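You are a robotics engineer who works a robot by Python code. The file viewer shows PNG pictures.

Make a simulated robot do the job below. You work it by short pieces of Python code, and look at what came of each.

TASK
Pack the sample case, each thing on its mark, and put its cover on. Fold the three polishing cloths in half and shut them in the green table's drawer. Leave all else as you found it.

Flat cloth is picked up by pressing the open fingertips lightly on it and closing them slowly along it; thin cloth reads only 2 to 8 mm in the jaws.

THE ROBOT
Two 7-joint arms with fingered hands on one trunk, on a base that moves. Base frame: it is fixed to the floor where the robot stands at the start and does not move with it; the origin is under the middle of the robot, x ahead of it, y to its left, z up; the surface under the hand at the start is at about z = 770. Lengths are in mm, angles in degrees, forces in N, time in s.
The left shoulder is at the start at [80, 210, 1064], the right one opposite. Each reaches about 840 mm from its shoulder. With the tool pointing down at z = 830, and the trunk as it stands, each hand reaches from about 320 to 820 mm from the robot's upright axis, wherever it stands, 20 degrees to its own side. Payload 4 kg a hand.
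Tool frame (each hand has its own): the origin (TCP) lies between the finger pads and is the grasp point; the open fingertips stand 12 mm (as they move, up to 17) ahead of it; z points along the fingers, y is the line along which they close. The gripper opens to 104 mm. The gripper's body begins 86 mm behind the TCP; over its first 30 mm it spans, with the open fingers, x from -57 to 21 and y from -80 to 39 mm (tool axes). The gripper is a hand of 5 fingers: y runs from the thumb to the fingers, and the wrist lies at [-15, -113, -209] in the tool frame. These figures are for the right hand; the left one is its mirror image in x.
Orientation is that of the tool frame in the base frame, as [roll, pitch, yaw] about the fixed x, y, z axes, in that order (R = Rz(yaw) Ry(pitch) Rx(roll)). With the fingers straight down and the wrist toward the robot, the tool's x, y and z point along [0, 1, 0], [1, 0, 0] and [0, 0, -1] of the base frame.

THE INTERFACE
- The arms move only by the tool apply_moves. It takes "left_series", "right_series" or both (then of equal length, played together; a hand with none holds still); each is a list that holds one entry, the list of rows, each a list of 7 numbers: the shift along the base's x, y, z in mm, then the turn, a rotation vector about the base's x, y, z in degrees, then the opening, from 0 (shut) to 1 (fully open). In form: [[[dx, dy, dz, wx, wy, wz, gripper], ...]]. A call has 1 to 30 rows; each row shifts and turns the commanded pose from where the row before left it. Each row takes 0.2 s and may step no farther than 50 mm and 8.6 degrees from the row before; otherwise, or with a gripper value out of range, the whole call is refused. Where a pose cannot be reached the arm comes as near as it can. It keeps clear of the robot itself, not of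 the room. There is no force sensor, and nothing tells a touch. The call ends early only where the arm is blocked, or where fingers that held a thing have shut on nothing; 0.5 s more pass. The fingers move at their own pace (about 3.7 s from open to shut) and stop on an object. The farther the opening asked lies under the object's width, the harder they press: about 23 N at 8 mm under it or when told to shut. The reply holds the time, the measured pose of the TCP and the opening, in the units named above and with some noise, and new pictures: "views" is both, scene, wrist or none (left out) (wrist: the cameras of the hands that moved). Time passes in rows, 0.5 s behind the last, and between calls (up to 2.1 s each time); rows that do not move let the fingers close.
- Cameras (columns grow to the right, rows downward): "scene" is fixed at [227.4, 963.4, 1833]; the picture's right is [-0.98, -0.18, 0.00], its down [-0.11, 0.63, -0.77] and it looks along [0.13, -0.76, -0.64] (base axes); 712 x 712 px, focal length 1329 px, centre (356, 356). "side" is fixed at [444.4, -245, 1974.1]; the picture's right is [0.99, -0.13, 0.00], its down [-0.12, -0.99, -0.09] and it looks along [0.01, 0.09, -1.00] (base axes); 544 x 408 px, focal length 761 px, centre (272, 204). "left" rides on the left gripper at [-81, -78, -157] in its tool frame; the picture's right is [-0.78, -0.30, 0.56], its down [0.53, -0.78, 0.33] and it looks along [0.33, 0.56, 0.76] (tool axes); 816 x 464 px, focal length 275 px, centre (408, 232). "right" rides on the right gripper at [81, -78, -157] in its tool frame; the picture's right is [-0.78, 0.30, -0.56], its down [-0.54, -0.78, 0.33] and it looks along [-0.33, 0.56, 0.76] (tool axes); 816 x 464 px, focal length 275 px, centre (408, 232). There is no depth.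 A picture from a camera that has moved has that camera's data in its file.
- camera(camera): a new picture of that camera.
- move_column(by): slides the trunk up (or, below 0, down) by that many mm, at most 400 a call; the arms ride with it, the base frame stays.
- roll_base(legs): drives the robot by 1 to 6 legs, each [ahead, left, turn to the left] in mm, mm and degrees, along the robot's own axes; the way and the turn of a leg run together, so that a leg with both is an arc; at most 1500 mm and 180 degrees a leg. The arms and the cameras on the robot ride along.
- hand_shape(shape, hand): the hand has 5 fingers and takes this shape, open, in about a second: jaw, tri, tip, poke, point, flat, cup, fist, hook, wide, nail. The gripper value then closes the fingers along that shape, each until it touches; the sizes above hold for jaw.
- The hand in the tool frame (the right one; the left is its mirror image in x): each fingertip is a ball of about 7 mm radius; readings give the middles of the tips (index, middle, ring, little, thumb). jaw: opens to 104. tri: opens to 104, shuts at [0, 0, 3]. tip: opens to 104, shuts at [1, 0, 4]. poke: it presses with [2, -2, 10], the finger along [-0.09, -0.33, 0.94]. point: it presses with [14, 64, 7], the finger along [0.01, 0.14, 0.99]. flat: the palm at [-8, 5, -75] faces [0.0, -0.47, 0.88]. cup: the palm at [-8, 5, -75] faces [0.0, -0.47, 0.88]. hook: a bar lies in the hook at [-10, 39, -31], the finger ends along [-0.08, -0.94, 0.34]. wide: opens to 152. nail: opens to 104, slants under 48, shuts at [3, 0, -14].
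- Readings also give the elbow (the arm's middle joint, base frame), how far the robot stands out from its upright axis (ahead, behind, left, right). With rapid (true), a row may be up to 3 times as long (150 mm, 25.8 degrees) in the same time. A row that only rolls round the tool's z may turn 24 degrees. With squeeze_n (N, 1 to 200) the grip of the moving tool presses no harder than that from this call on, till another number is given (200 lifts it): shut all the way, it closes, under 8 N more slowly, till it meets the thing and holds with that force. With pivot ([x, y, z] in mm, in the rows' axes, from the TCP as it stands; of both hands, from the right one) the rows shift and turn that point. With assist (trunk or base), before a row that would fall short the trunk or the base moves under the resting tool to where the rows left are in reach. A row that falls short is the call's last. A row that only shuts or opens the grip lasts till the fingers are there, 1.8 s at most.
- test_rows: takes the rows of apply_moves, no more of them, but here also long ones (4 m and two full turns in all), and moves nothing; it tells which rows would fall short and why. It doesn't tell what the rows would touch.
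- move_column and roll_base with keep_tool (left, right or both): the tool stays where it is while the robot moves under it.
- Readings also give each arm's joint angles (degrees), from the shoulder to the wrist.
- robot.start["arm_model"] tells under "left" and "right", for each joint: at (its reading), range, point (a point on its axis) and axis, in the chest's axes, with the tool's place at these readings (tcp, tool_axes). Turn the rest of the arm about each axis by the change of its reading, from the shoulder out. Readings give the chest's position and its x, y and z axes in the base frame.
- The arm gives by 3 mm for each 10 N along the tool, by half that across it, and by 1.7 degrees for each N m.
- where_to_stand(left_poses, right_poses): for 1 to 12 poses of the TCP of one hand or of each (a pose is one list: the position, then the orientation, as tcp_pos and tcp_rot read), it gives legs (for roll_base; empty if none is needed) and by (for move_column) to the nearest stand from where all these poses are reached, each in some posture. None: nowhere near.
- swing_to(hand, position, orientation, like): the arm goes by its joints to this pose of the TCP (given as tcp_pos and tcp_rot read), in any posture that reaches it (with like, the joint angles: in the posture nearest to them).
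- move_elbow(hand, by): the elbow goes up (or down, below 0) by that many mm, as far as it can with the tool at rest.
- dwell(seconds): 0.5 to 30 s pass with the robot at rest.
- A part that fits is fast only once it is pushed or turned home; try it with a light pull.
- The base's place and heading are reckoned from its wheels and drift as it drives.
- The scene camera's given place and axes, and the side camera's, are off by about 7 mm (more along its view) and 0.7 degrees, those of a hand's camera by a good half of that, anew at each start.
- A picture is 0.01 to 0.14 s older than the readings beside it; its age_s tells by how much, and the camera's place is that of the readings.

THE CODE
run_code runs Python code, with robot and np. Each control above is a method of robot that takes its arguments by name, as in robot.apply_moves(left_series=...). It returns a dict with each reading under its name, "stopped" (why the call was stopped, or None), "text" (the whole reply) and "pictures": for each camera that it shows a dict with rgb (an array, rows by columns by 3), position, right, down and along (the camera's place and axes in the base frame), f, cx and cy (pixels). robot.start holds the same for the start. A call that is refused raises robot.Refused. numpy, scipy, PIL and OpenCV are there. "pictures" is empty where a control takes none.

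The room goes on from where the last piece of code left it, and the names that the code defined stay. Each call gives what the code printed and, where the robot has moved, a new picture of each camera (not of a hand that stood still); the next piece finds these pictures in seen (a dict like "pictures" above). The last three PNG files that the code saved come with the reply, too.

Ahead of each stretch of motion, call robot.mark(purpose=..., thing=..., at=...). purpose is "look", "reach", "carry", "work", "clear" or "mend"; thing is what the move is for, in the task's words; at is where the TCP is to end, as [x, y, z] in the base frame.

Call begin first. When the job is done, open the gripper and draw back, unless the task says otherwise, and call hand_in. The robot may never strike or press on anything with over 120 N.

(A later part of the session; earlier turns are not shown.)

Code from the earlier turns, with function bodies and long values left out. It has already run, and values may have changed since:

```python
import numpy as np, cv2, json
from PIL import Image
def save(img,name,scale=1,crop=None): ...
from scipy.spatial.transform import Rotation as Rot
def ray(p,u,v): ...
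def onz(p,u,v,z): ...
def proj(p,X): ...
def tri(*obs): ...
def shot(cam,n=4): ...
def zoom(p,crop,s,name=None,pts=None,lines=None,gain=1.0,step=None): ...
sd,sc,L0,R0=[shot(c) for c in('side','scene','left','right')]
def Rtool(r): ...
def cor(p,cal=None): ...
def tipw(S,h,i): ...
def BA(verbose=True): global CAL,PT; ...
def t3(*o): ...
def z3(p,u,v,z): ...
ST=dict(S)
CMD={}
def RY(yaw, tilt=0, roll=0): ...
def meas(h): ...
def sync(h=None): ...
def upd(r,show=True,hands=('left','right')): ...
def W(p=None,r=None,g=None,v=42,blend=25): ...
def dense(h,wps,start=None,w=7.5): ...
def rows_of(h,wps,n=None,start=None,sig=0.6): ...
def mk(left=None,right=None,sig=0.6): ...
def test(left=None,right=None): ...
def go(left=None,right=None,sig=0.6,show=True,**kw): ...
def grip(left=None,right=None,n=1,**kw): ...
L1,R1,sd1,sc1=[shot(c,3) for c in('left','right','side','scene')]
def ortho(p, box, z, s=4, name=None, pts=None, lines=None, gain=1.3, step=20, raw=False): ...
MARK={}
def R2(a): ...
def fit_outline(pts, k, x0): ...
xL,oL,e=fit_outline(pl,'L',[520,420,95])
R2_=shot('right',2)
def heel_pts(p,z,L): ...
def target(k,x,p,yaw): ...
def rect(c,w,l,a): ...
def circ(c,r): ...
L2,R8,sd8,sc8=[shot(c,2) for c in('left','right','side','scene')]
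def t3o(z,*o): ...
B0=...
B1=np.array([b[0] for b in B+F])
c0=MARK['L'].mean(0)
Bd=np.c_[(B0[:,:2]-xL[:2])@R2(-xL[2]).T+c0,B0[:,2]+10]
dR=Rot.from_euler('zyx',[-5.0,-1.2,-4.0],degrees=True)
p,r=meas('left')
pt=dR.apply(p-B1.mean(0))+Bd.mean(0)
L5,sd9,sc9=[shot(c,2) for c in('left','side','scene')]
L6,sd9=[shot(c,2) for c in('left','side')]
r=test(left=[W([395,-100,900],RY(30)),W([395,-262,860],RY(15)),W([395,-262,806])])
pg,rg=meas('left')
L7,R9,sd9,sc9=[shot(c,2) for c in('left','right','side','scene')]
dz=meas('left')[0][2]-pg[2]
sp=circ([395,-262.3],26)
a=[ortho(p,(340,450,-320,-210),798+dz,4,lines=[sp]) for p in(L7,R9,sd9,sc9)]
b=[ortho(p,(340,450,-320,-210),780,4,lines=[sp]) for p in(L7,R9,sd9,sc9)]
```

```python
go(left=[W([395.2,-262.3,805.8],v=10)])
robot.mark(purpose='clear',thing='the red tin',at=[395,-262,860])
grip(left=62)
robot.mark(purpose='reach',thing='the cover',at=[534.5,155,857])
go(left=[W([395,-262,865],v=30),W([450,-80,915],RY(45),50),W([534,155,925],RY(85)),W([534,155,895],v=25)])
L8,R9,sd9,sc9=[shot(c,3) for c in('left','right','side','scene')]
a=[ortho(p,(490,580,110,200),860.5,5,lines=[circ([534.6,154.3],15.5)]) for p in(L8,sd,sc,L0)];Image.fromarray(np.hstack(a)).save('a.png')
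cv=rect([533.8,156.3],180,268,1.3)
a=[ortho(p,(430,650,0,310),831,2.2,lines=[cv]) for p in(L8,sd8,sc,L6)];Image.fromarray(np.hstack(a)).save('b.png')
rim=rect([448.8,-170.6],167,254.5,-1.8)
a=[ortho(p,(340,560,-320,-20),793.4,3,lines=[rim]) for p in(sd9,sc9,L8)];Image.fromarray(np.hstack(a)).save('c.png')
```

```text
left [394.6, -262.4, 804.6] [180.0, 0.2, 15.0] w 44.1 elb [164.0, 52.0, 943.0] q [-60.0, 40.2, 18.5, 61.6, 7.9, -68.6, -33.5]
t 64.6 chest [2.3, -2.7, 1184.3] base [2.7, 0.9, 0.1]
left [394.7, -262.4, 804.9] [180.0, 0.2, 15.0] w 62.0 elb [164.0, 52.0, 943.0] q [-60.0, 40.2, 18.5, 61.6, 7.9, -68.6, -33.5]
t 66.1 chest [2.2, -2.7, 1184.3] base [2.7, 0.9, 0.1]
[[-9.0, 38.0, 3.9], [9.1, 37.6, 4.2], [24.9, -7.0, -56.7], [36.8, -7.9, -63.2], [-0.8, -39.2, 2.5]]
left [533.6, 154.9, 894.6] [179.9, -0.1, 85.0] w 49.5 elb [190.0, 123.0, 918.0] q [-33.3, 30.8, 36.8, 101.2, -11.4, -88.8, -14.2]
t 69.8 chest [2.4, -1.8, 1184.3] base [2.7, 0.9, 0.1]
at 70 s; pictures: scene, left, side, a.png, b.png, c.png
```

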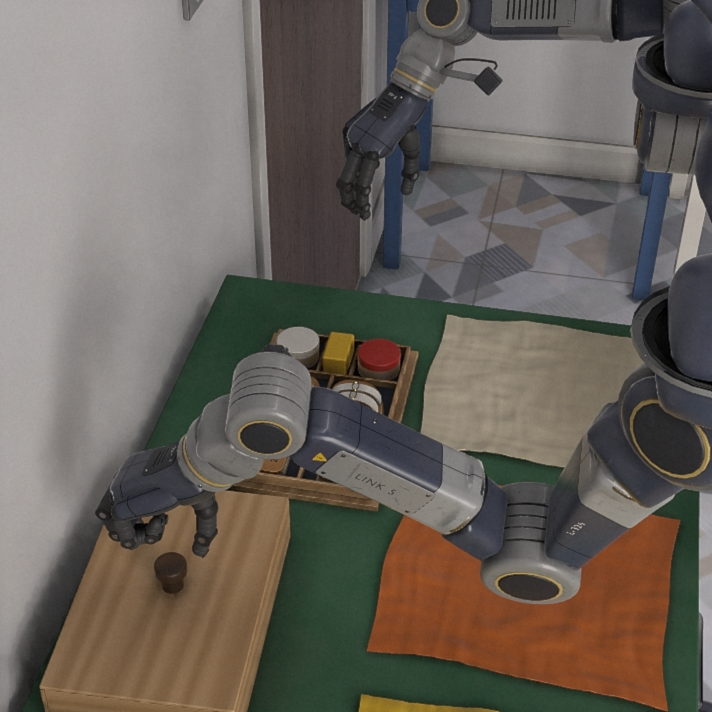

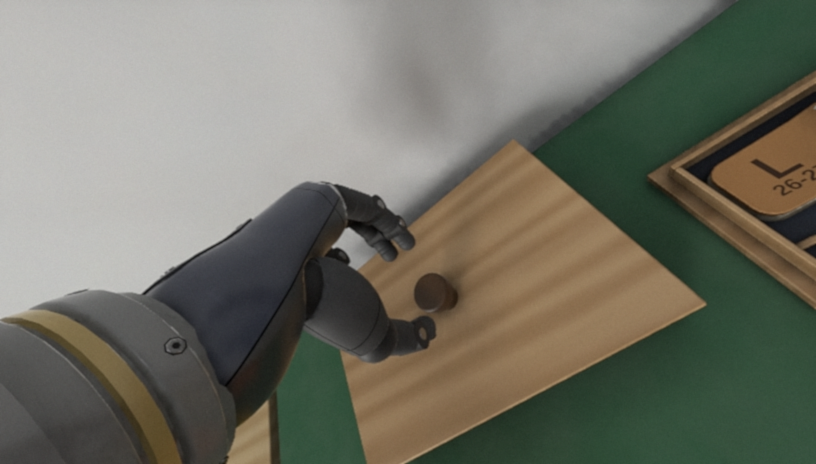

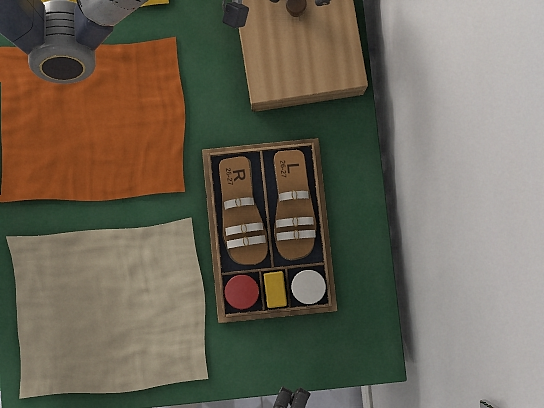

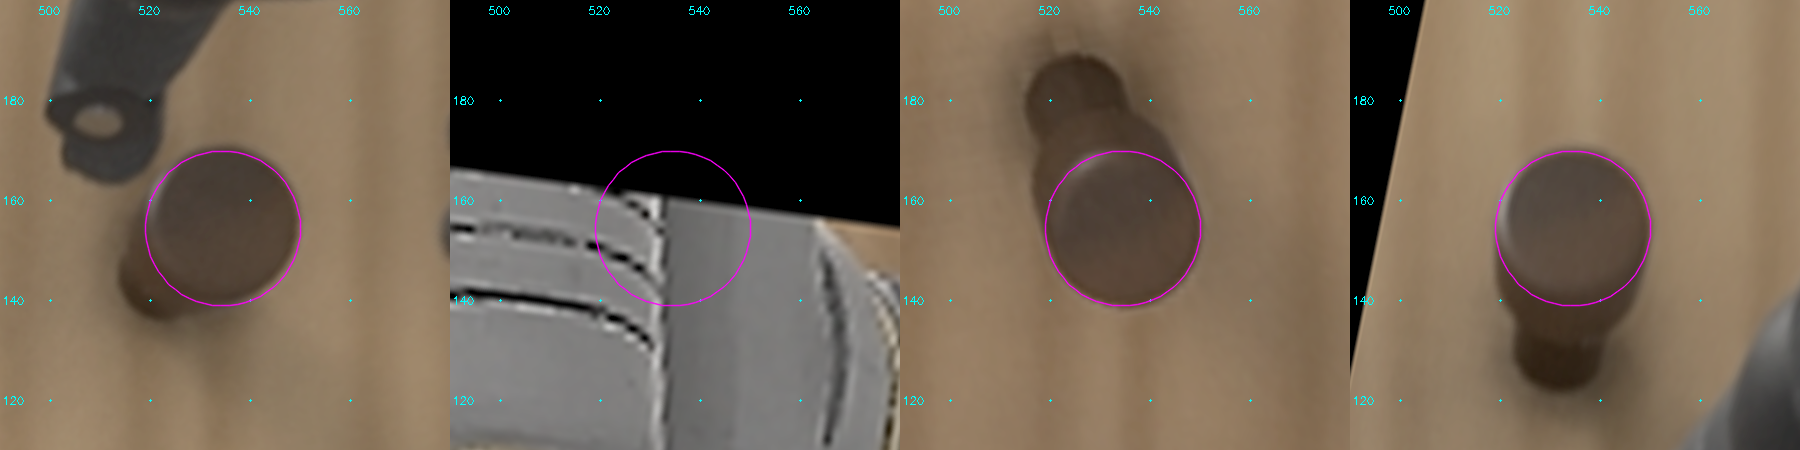

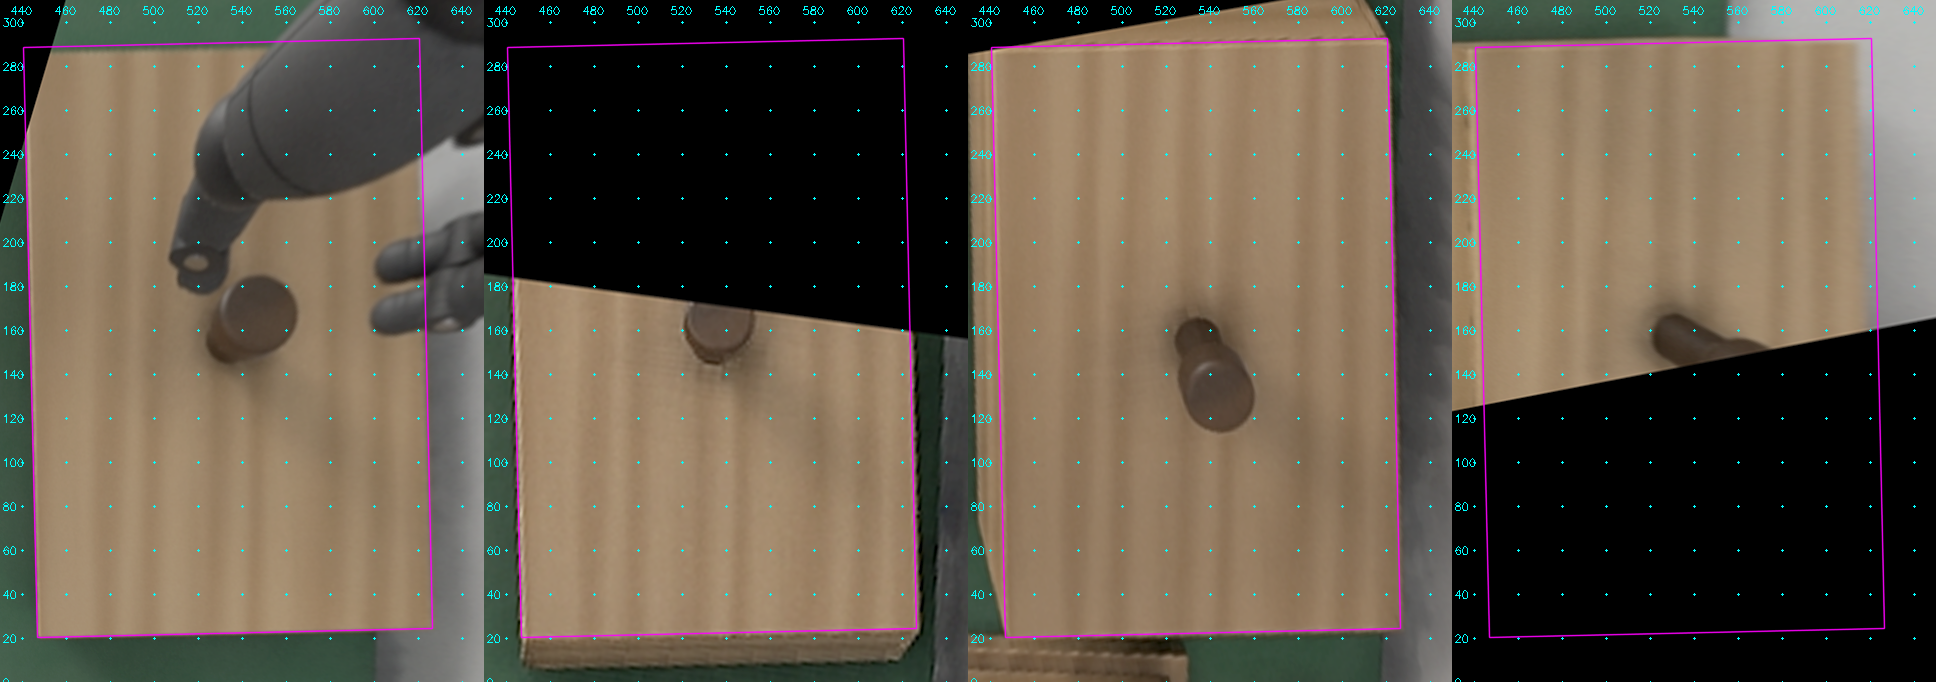

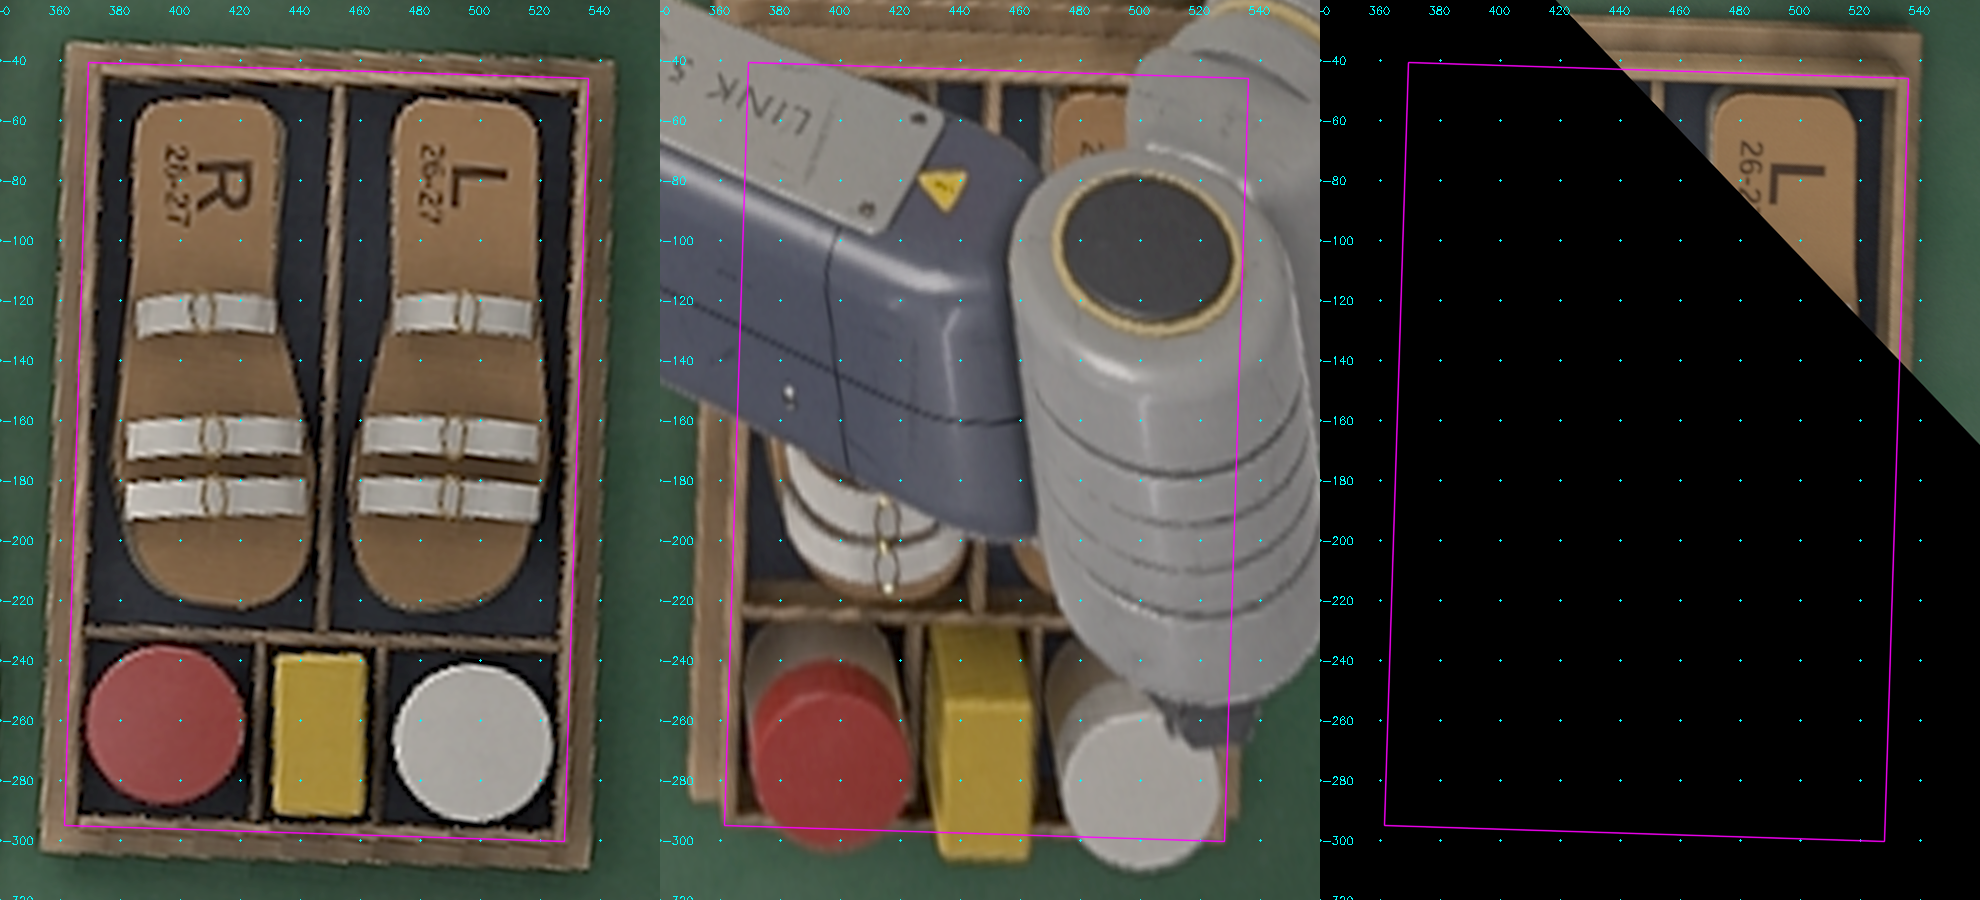

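```python
go(left=[W([534,154.8,872],None,46,v=20),W([534,154.8,857],v=12)])
grip(left=5,squeeze_n=20)
pg,rg=meas('left')
robot.mark(purpose='carry',thing='the cover',at=[449,-171,867])
tC=np.array([449.2,-170.7])+R2(-3.1)@(pg[:2]-[533.9,155.6])
go(left=[W(pg+[-2,0,40],v=18),W(pg+[-15,-20,80],v=25),W([*tC,pg[2]+80],RY(85-3.1),v=35),W([*tC,pg[2]+62],v=15)])
L9,R9,sd9,sc9=[shot(c,3) for c in('left','right','side','scene')]
dz=meas('left')[0][2]-pg[2];print(dz,ST['left_fingertips'])
cv=rect([449.2,-170.7],180,267,-1.8)
a=[ortho(p,(340,560,-320,-20),831+dz,2.5,lines=[cv]) for p in(sd9,sc9,L9)];b=[ortho(p,(340,560,-320,-20),770+dz,2.5,lines=[cv]) for p in(sd9,sc9,R9)];Image.fromarray(np.vstack([np.hstack(a),np.hstack(b)])).save('a.png')
```

```text
left [533.3, 154.2, 855.6] [179.9, -0.1, 84.9] w 45.6 elb [168.0, 131.0, 908.0] q [-35.7, 26.0, 39.5, 98.7, -9.4, -81.8, -13.2]
t 71.2 chest [2.4, -1.8, 1184.0] base [2.7, 0.9, 0.1]
left err [-0.7 -0.6 -1.4] 0.2
left [533.3, 155.3, 855.8] [179.9, -0.1, 84.9] w 23.8 elb [168.0, 131.0, 908.0] q [-35.6, 26.0, 39.5, 98.8, -9.3, -81.9, -13.3]
t 72.5 chest [2.5, -1.6, 1184.0] base [2.7, 0.9, 0.1]
[[-10.0, 18.3, 3.1], [8.8, 19.7, 3.7], [25.0, -6.7, -60.1], [36.3, -8.0, -66.7], [-0.2, -20.0, 3.2]]
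left [447.7, -171.9, 916.3] [179.8, 0.0, 81.7] w 21.4 elb [154.0, 31.0, 955.0] q [-65.6, 43.8, 18.5, 79.7, -35.6, -89.5, 30.3]
t 76.2 chest [2.4, -2.8, 1184.0] base [2.7, 0.9, 0.1]
left err [-0.9 -0.9 -1.5] 0.3
60.5 [[-8.8, 17.8, 3.7], [8.8, 18.7, 3.7], [25.0, -4.3, -66.5], [36.9, -5.7, -71.5], [0.6, -19.9, 2.8]]
at 76 s; pictures: scene, left, side, a.png
```

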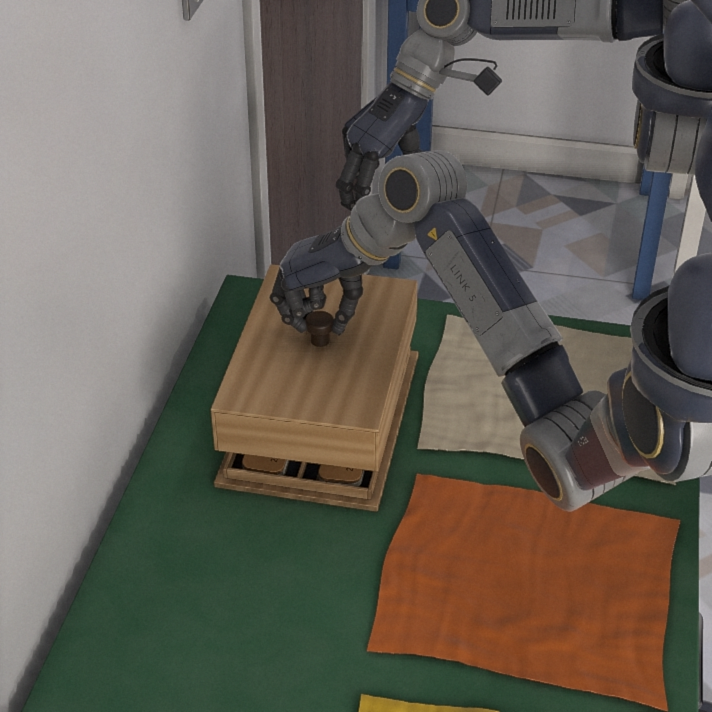

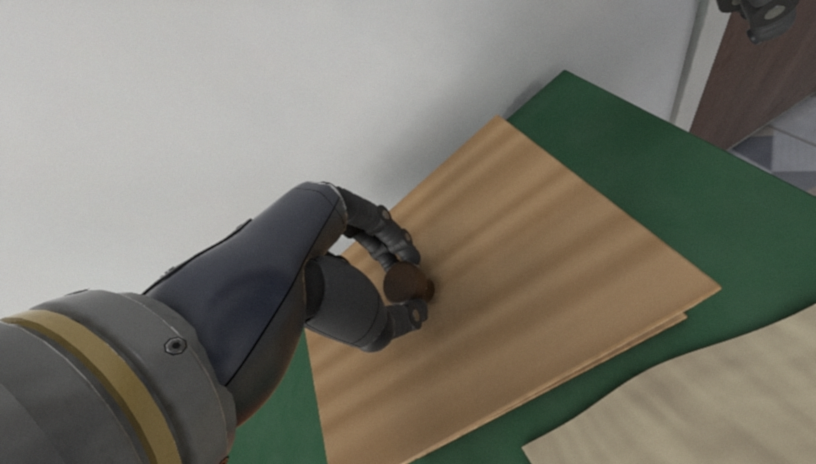

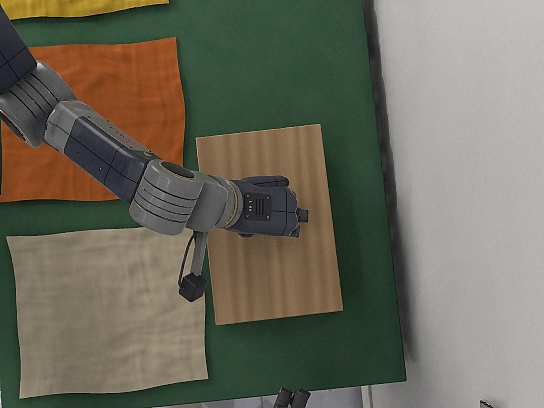

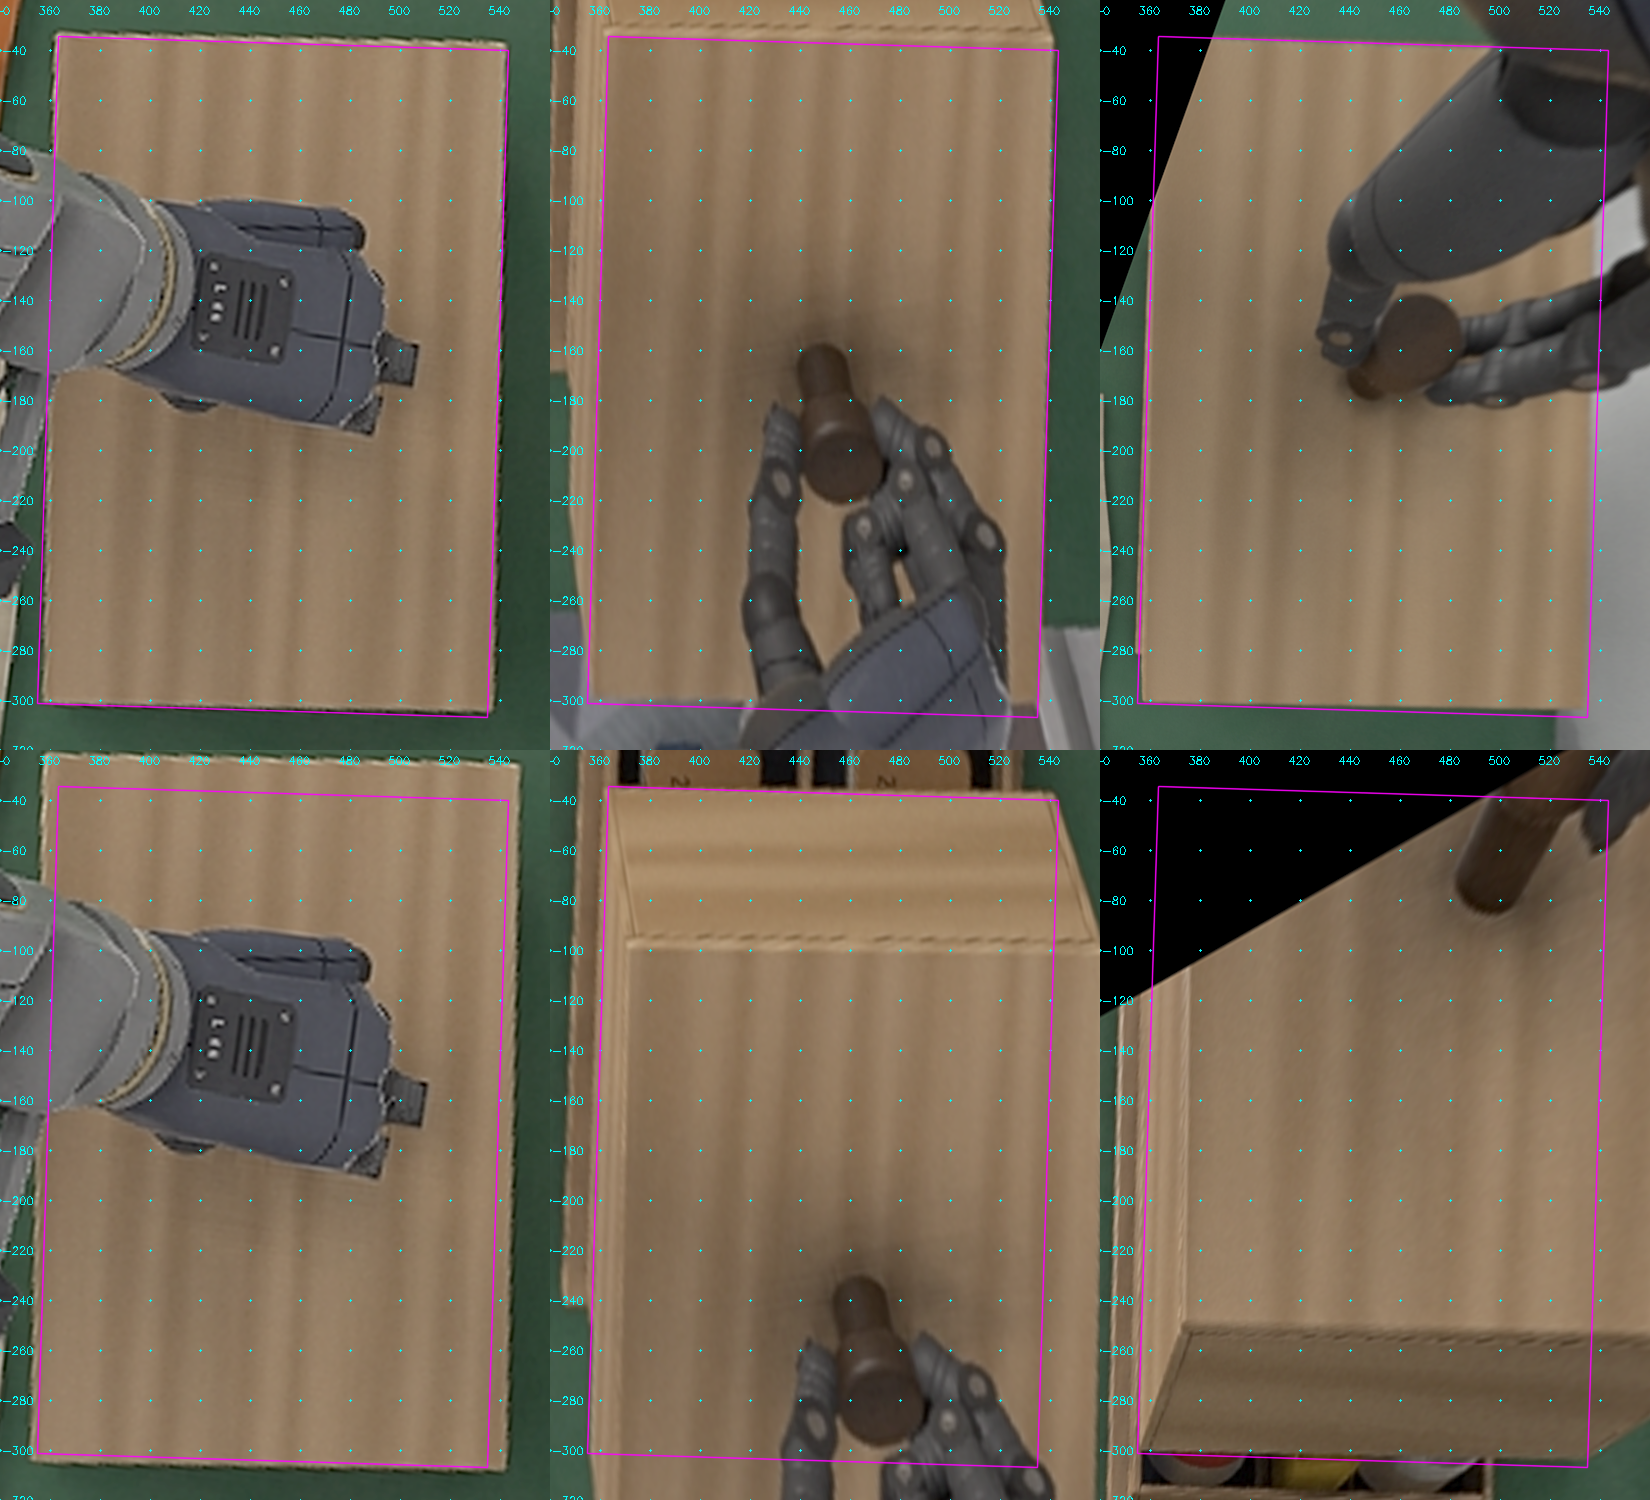

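```python
sync('left');p,r=meas('left')
r2=Rot.from_euler('z',-0.4,degrees=True)*r
go(left=[W(p+[0,-1.3,-22],r2,v=14),W(p+[0,-1.3,-52],v=7)])
L9,R9,sd9,sc9=[shot(c,3) for c in('left','right','side','scene')]
a=[ortho(p,(340,560,-320,-20),840,2.5,lines=[cv]) for p in(sd9,sc9,L9)];Image.fromarray(np.hstack(a)).save('a.png')
zoom(sc9,(200,380,430,530),5,'b.png',gain=1.3);zoom(R9,(190,0,430,220),5,'c.png',gain=1.3)
```

```text
left [448.2, -172.6, 864.7] [179.9, 0.0, 81.3] w 21.4 elb [143.0, 48.0, 939.0] q [-66.6, 38.9, 20.4, 76.7, -34.8, -82.2, 33.2]
t 78.1 chest [2.2, -2.7, 1183.9] base [2.7, 0.9, 0.1]
at 78 s; pictures: scene, left, side, a.png, b.png, c.png
```

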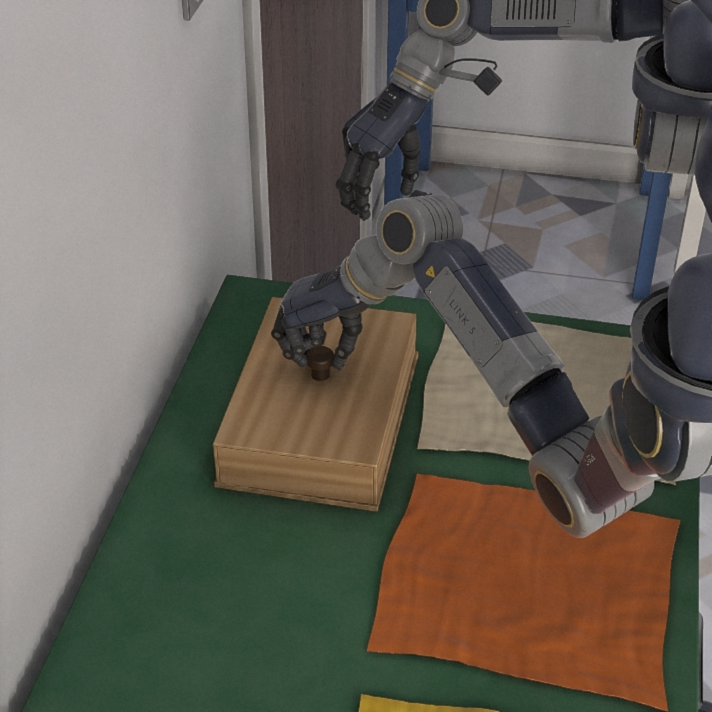

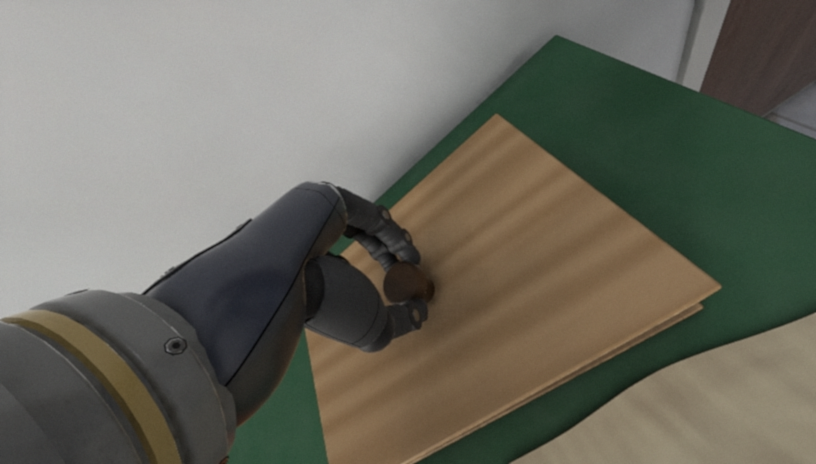

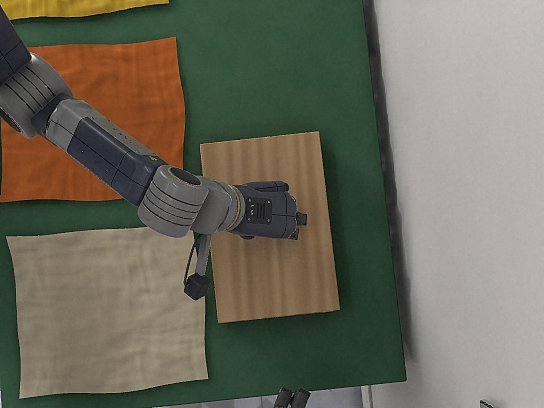

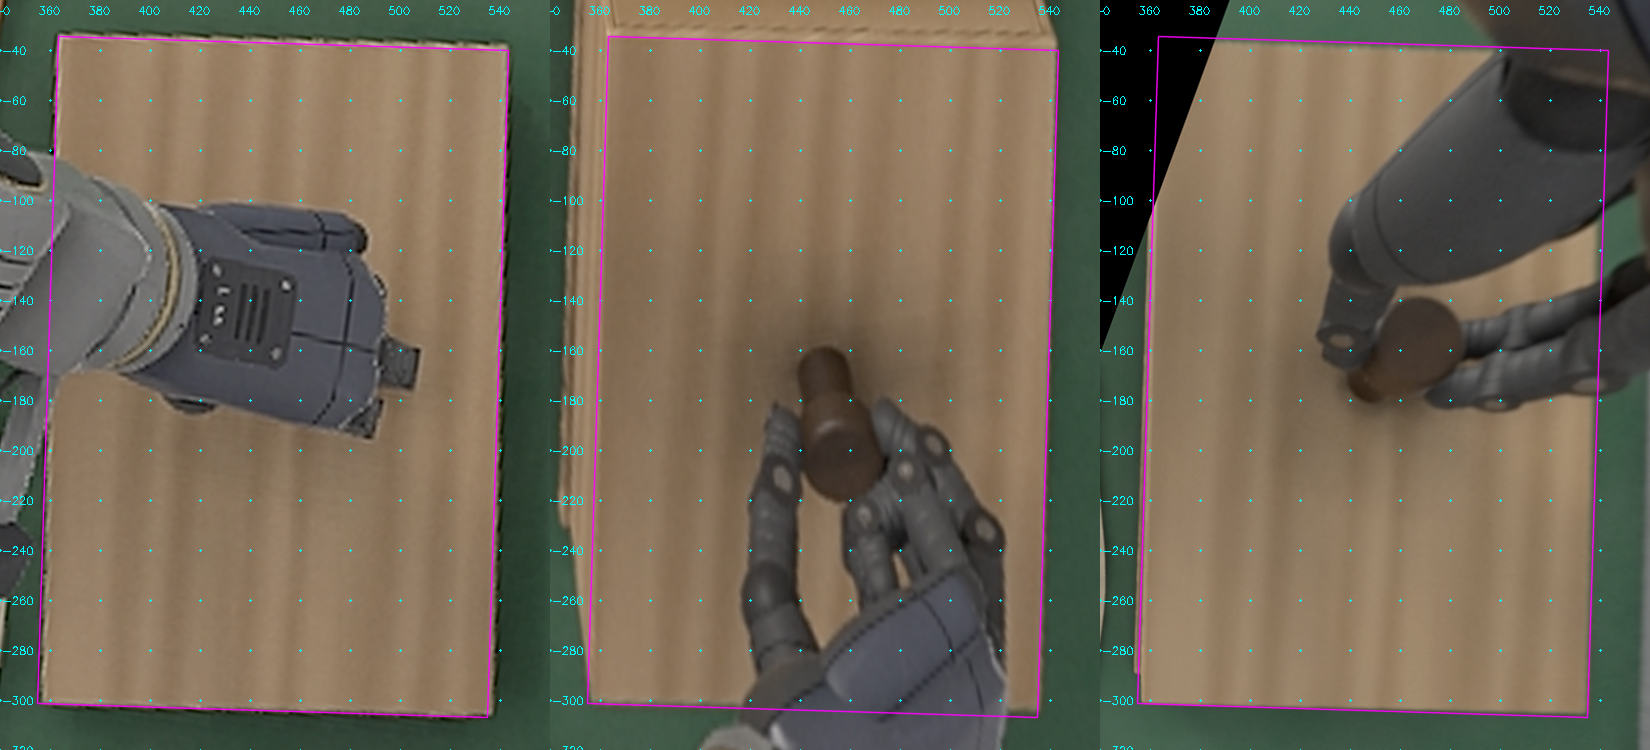

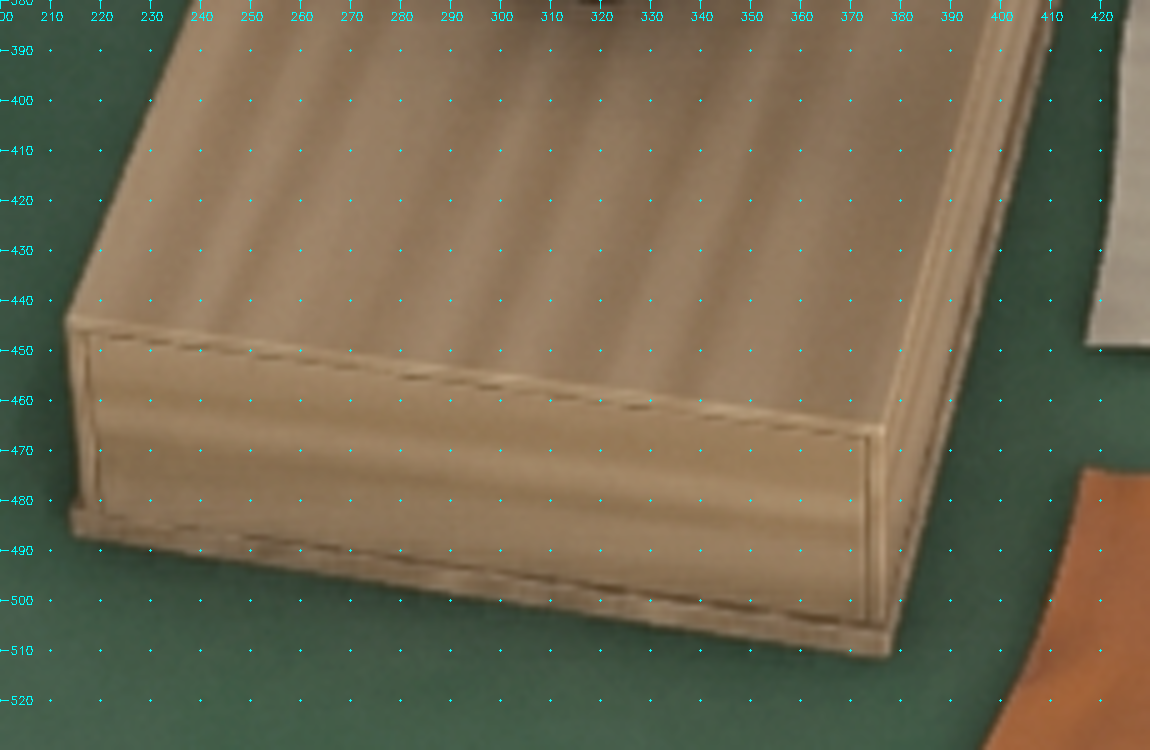

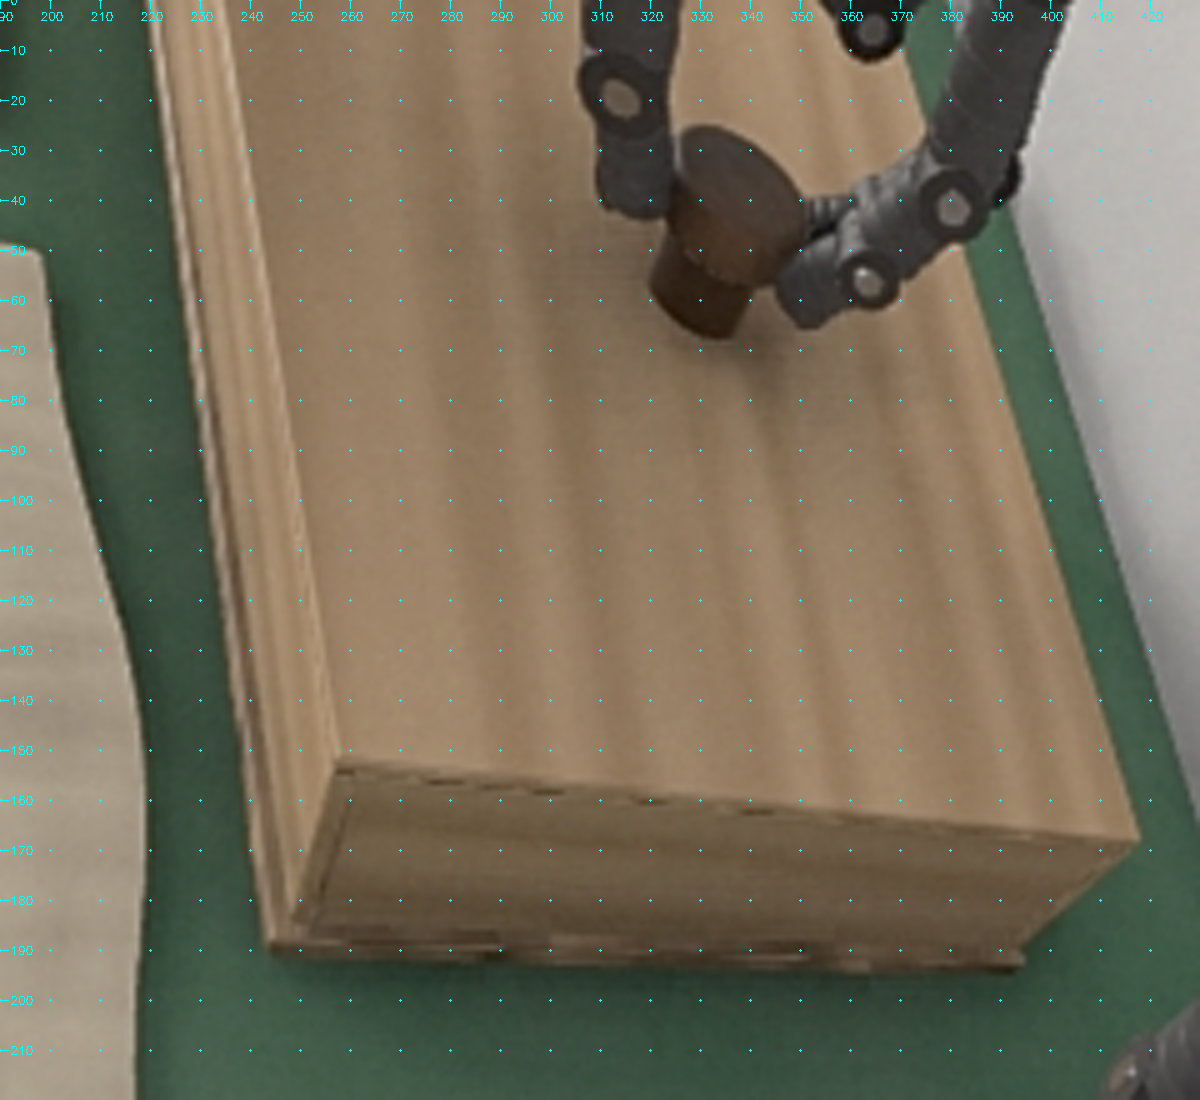

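```python
robot.mark(purpose='work',thing='the cover',at=[448,-172,862])
p=CMD['left'][0]
go(left=[W(p+[0,0,-2.5],v=3)],sig=0)
robot.mark(purpose='clear',thing='the cover',at=[430,170,930])
grip(left=46)
go(left=[W(p+[0,0,50],v=25),W([430,190,930],RY(75),60)])
L10,sd10,sc10=[shot(c,3) for c in('left','side','scene')]
a=[ortho(p,(-1500,700,-1600,1600),0,0.28,step=200) for p in(R1,R2_,L1)];Image.fromarray(np.hstack(a)).save('a.png')
zoom(L2,(0,0,400,464),2.5,'b.png',gain=1.2)
zoom(R2_,(416,0,816,330),3,'c.png',gain=1.2)
```

```text
left [448.2, -172.1, 864.0] [179.8, 0.1, 81.3] w 21.4 elb [142.0, 49.0, 938.0] q [-66.6, 38.7, 20.4, 76.9, -34.8, -82.0, 33.3]
t 78.5 chest [2.2, -2.7, 1183.9] base [2.7, 0.9, 0.1]
left err [0.5 1.1 2.2] 0.1
left [447.9, -172.2, 862.1] [179.9, 0.0, 81.3] w 45.6 elb [142.0, 49.0, 938.0] q [-66.6, 38.6, 20.4, 76.6, -34.7, -81.9, 33.4]
t 80.0 chest [2.1, -2.6, 1183.9] base [2.7, 0.9, 0.1]
[[-9.0, 29.0, 3.8], [7.4, 29.8, 3.9], [25.4, -4.7, -56.7], [36.8, -8.5, -63.6], [0.7, -31.7, 3.1]]
left [429.8, 191.0, 930.9] [179.9, 0.2, 75.2] w 58.9 elb [163.0, 142.0, 903.0] q [-32.0, 23.5, 43.8, 123.8, 1.3, -107.9, -28.1]
t 83.0 chest [2.2, -1.6, 1184.2] base [2.7, 0.9, 0.1]
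at 83 s; pictures: scene, left, side, a.png, b.png, c.png
```

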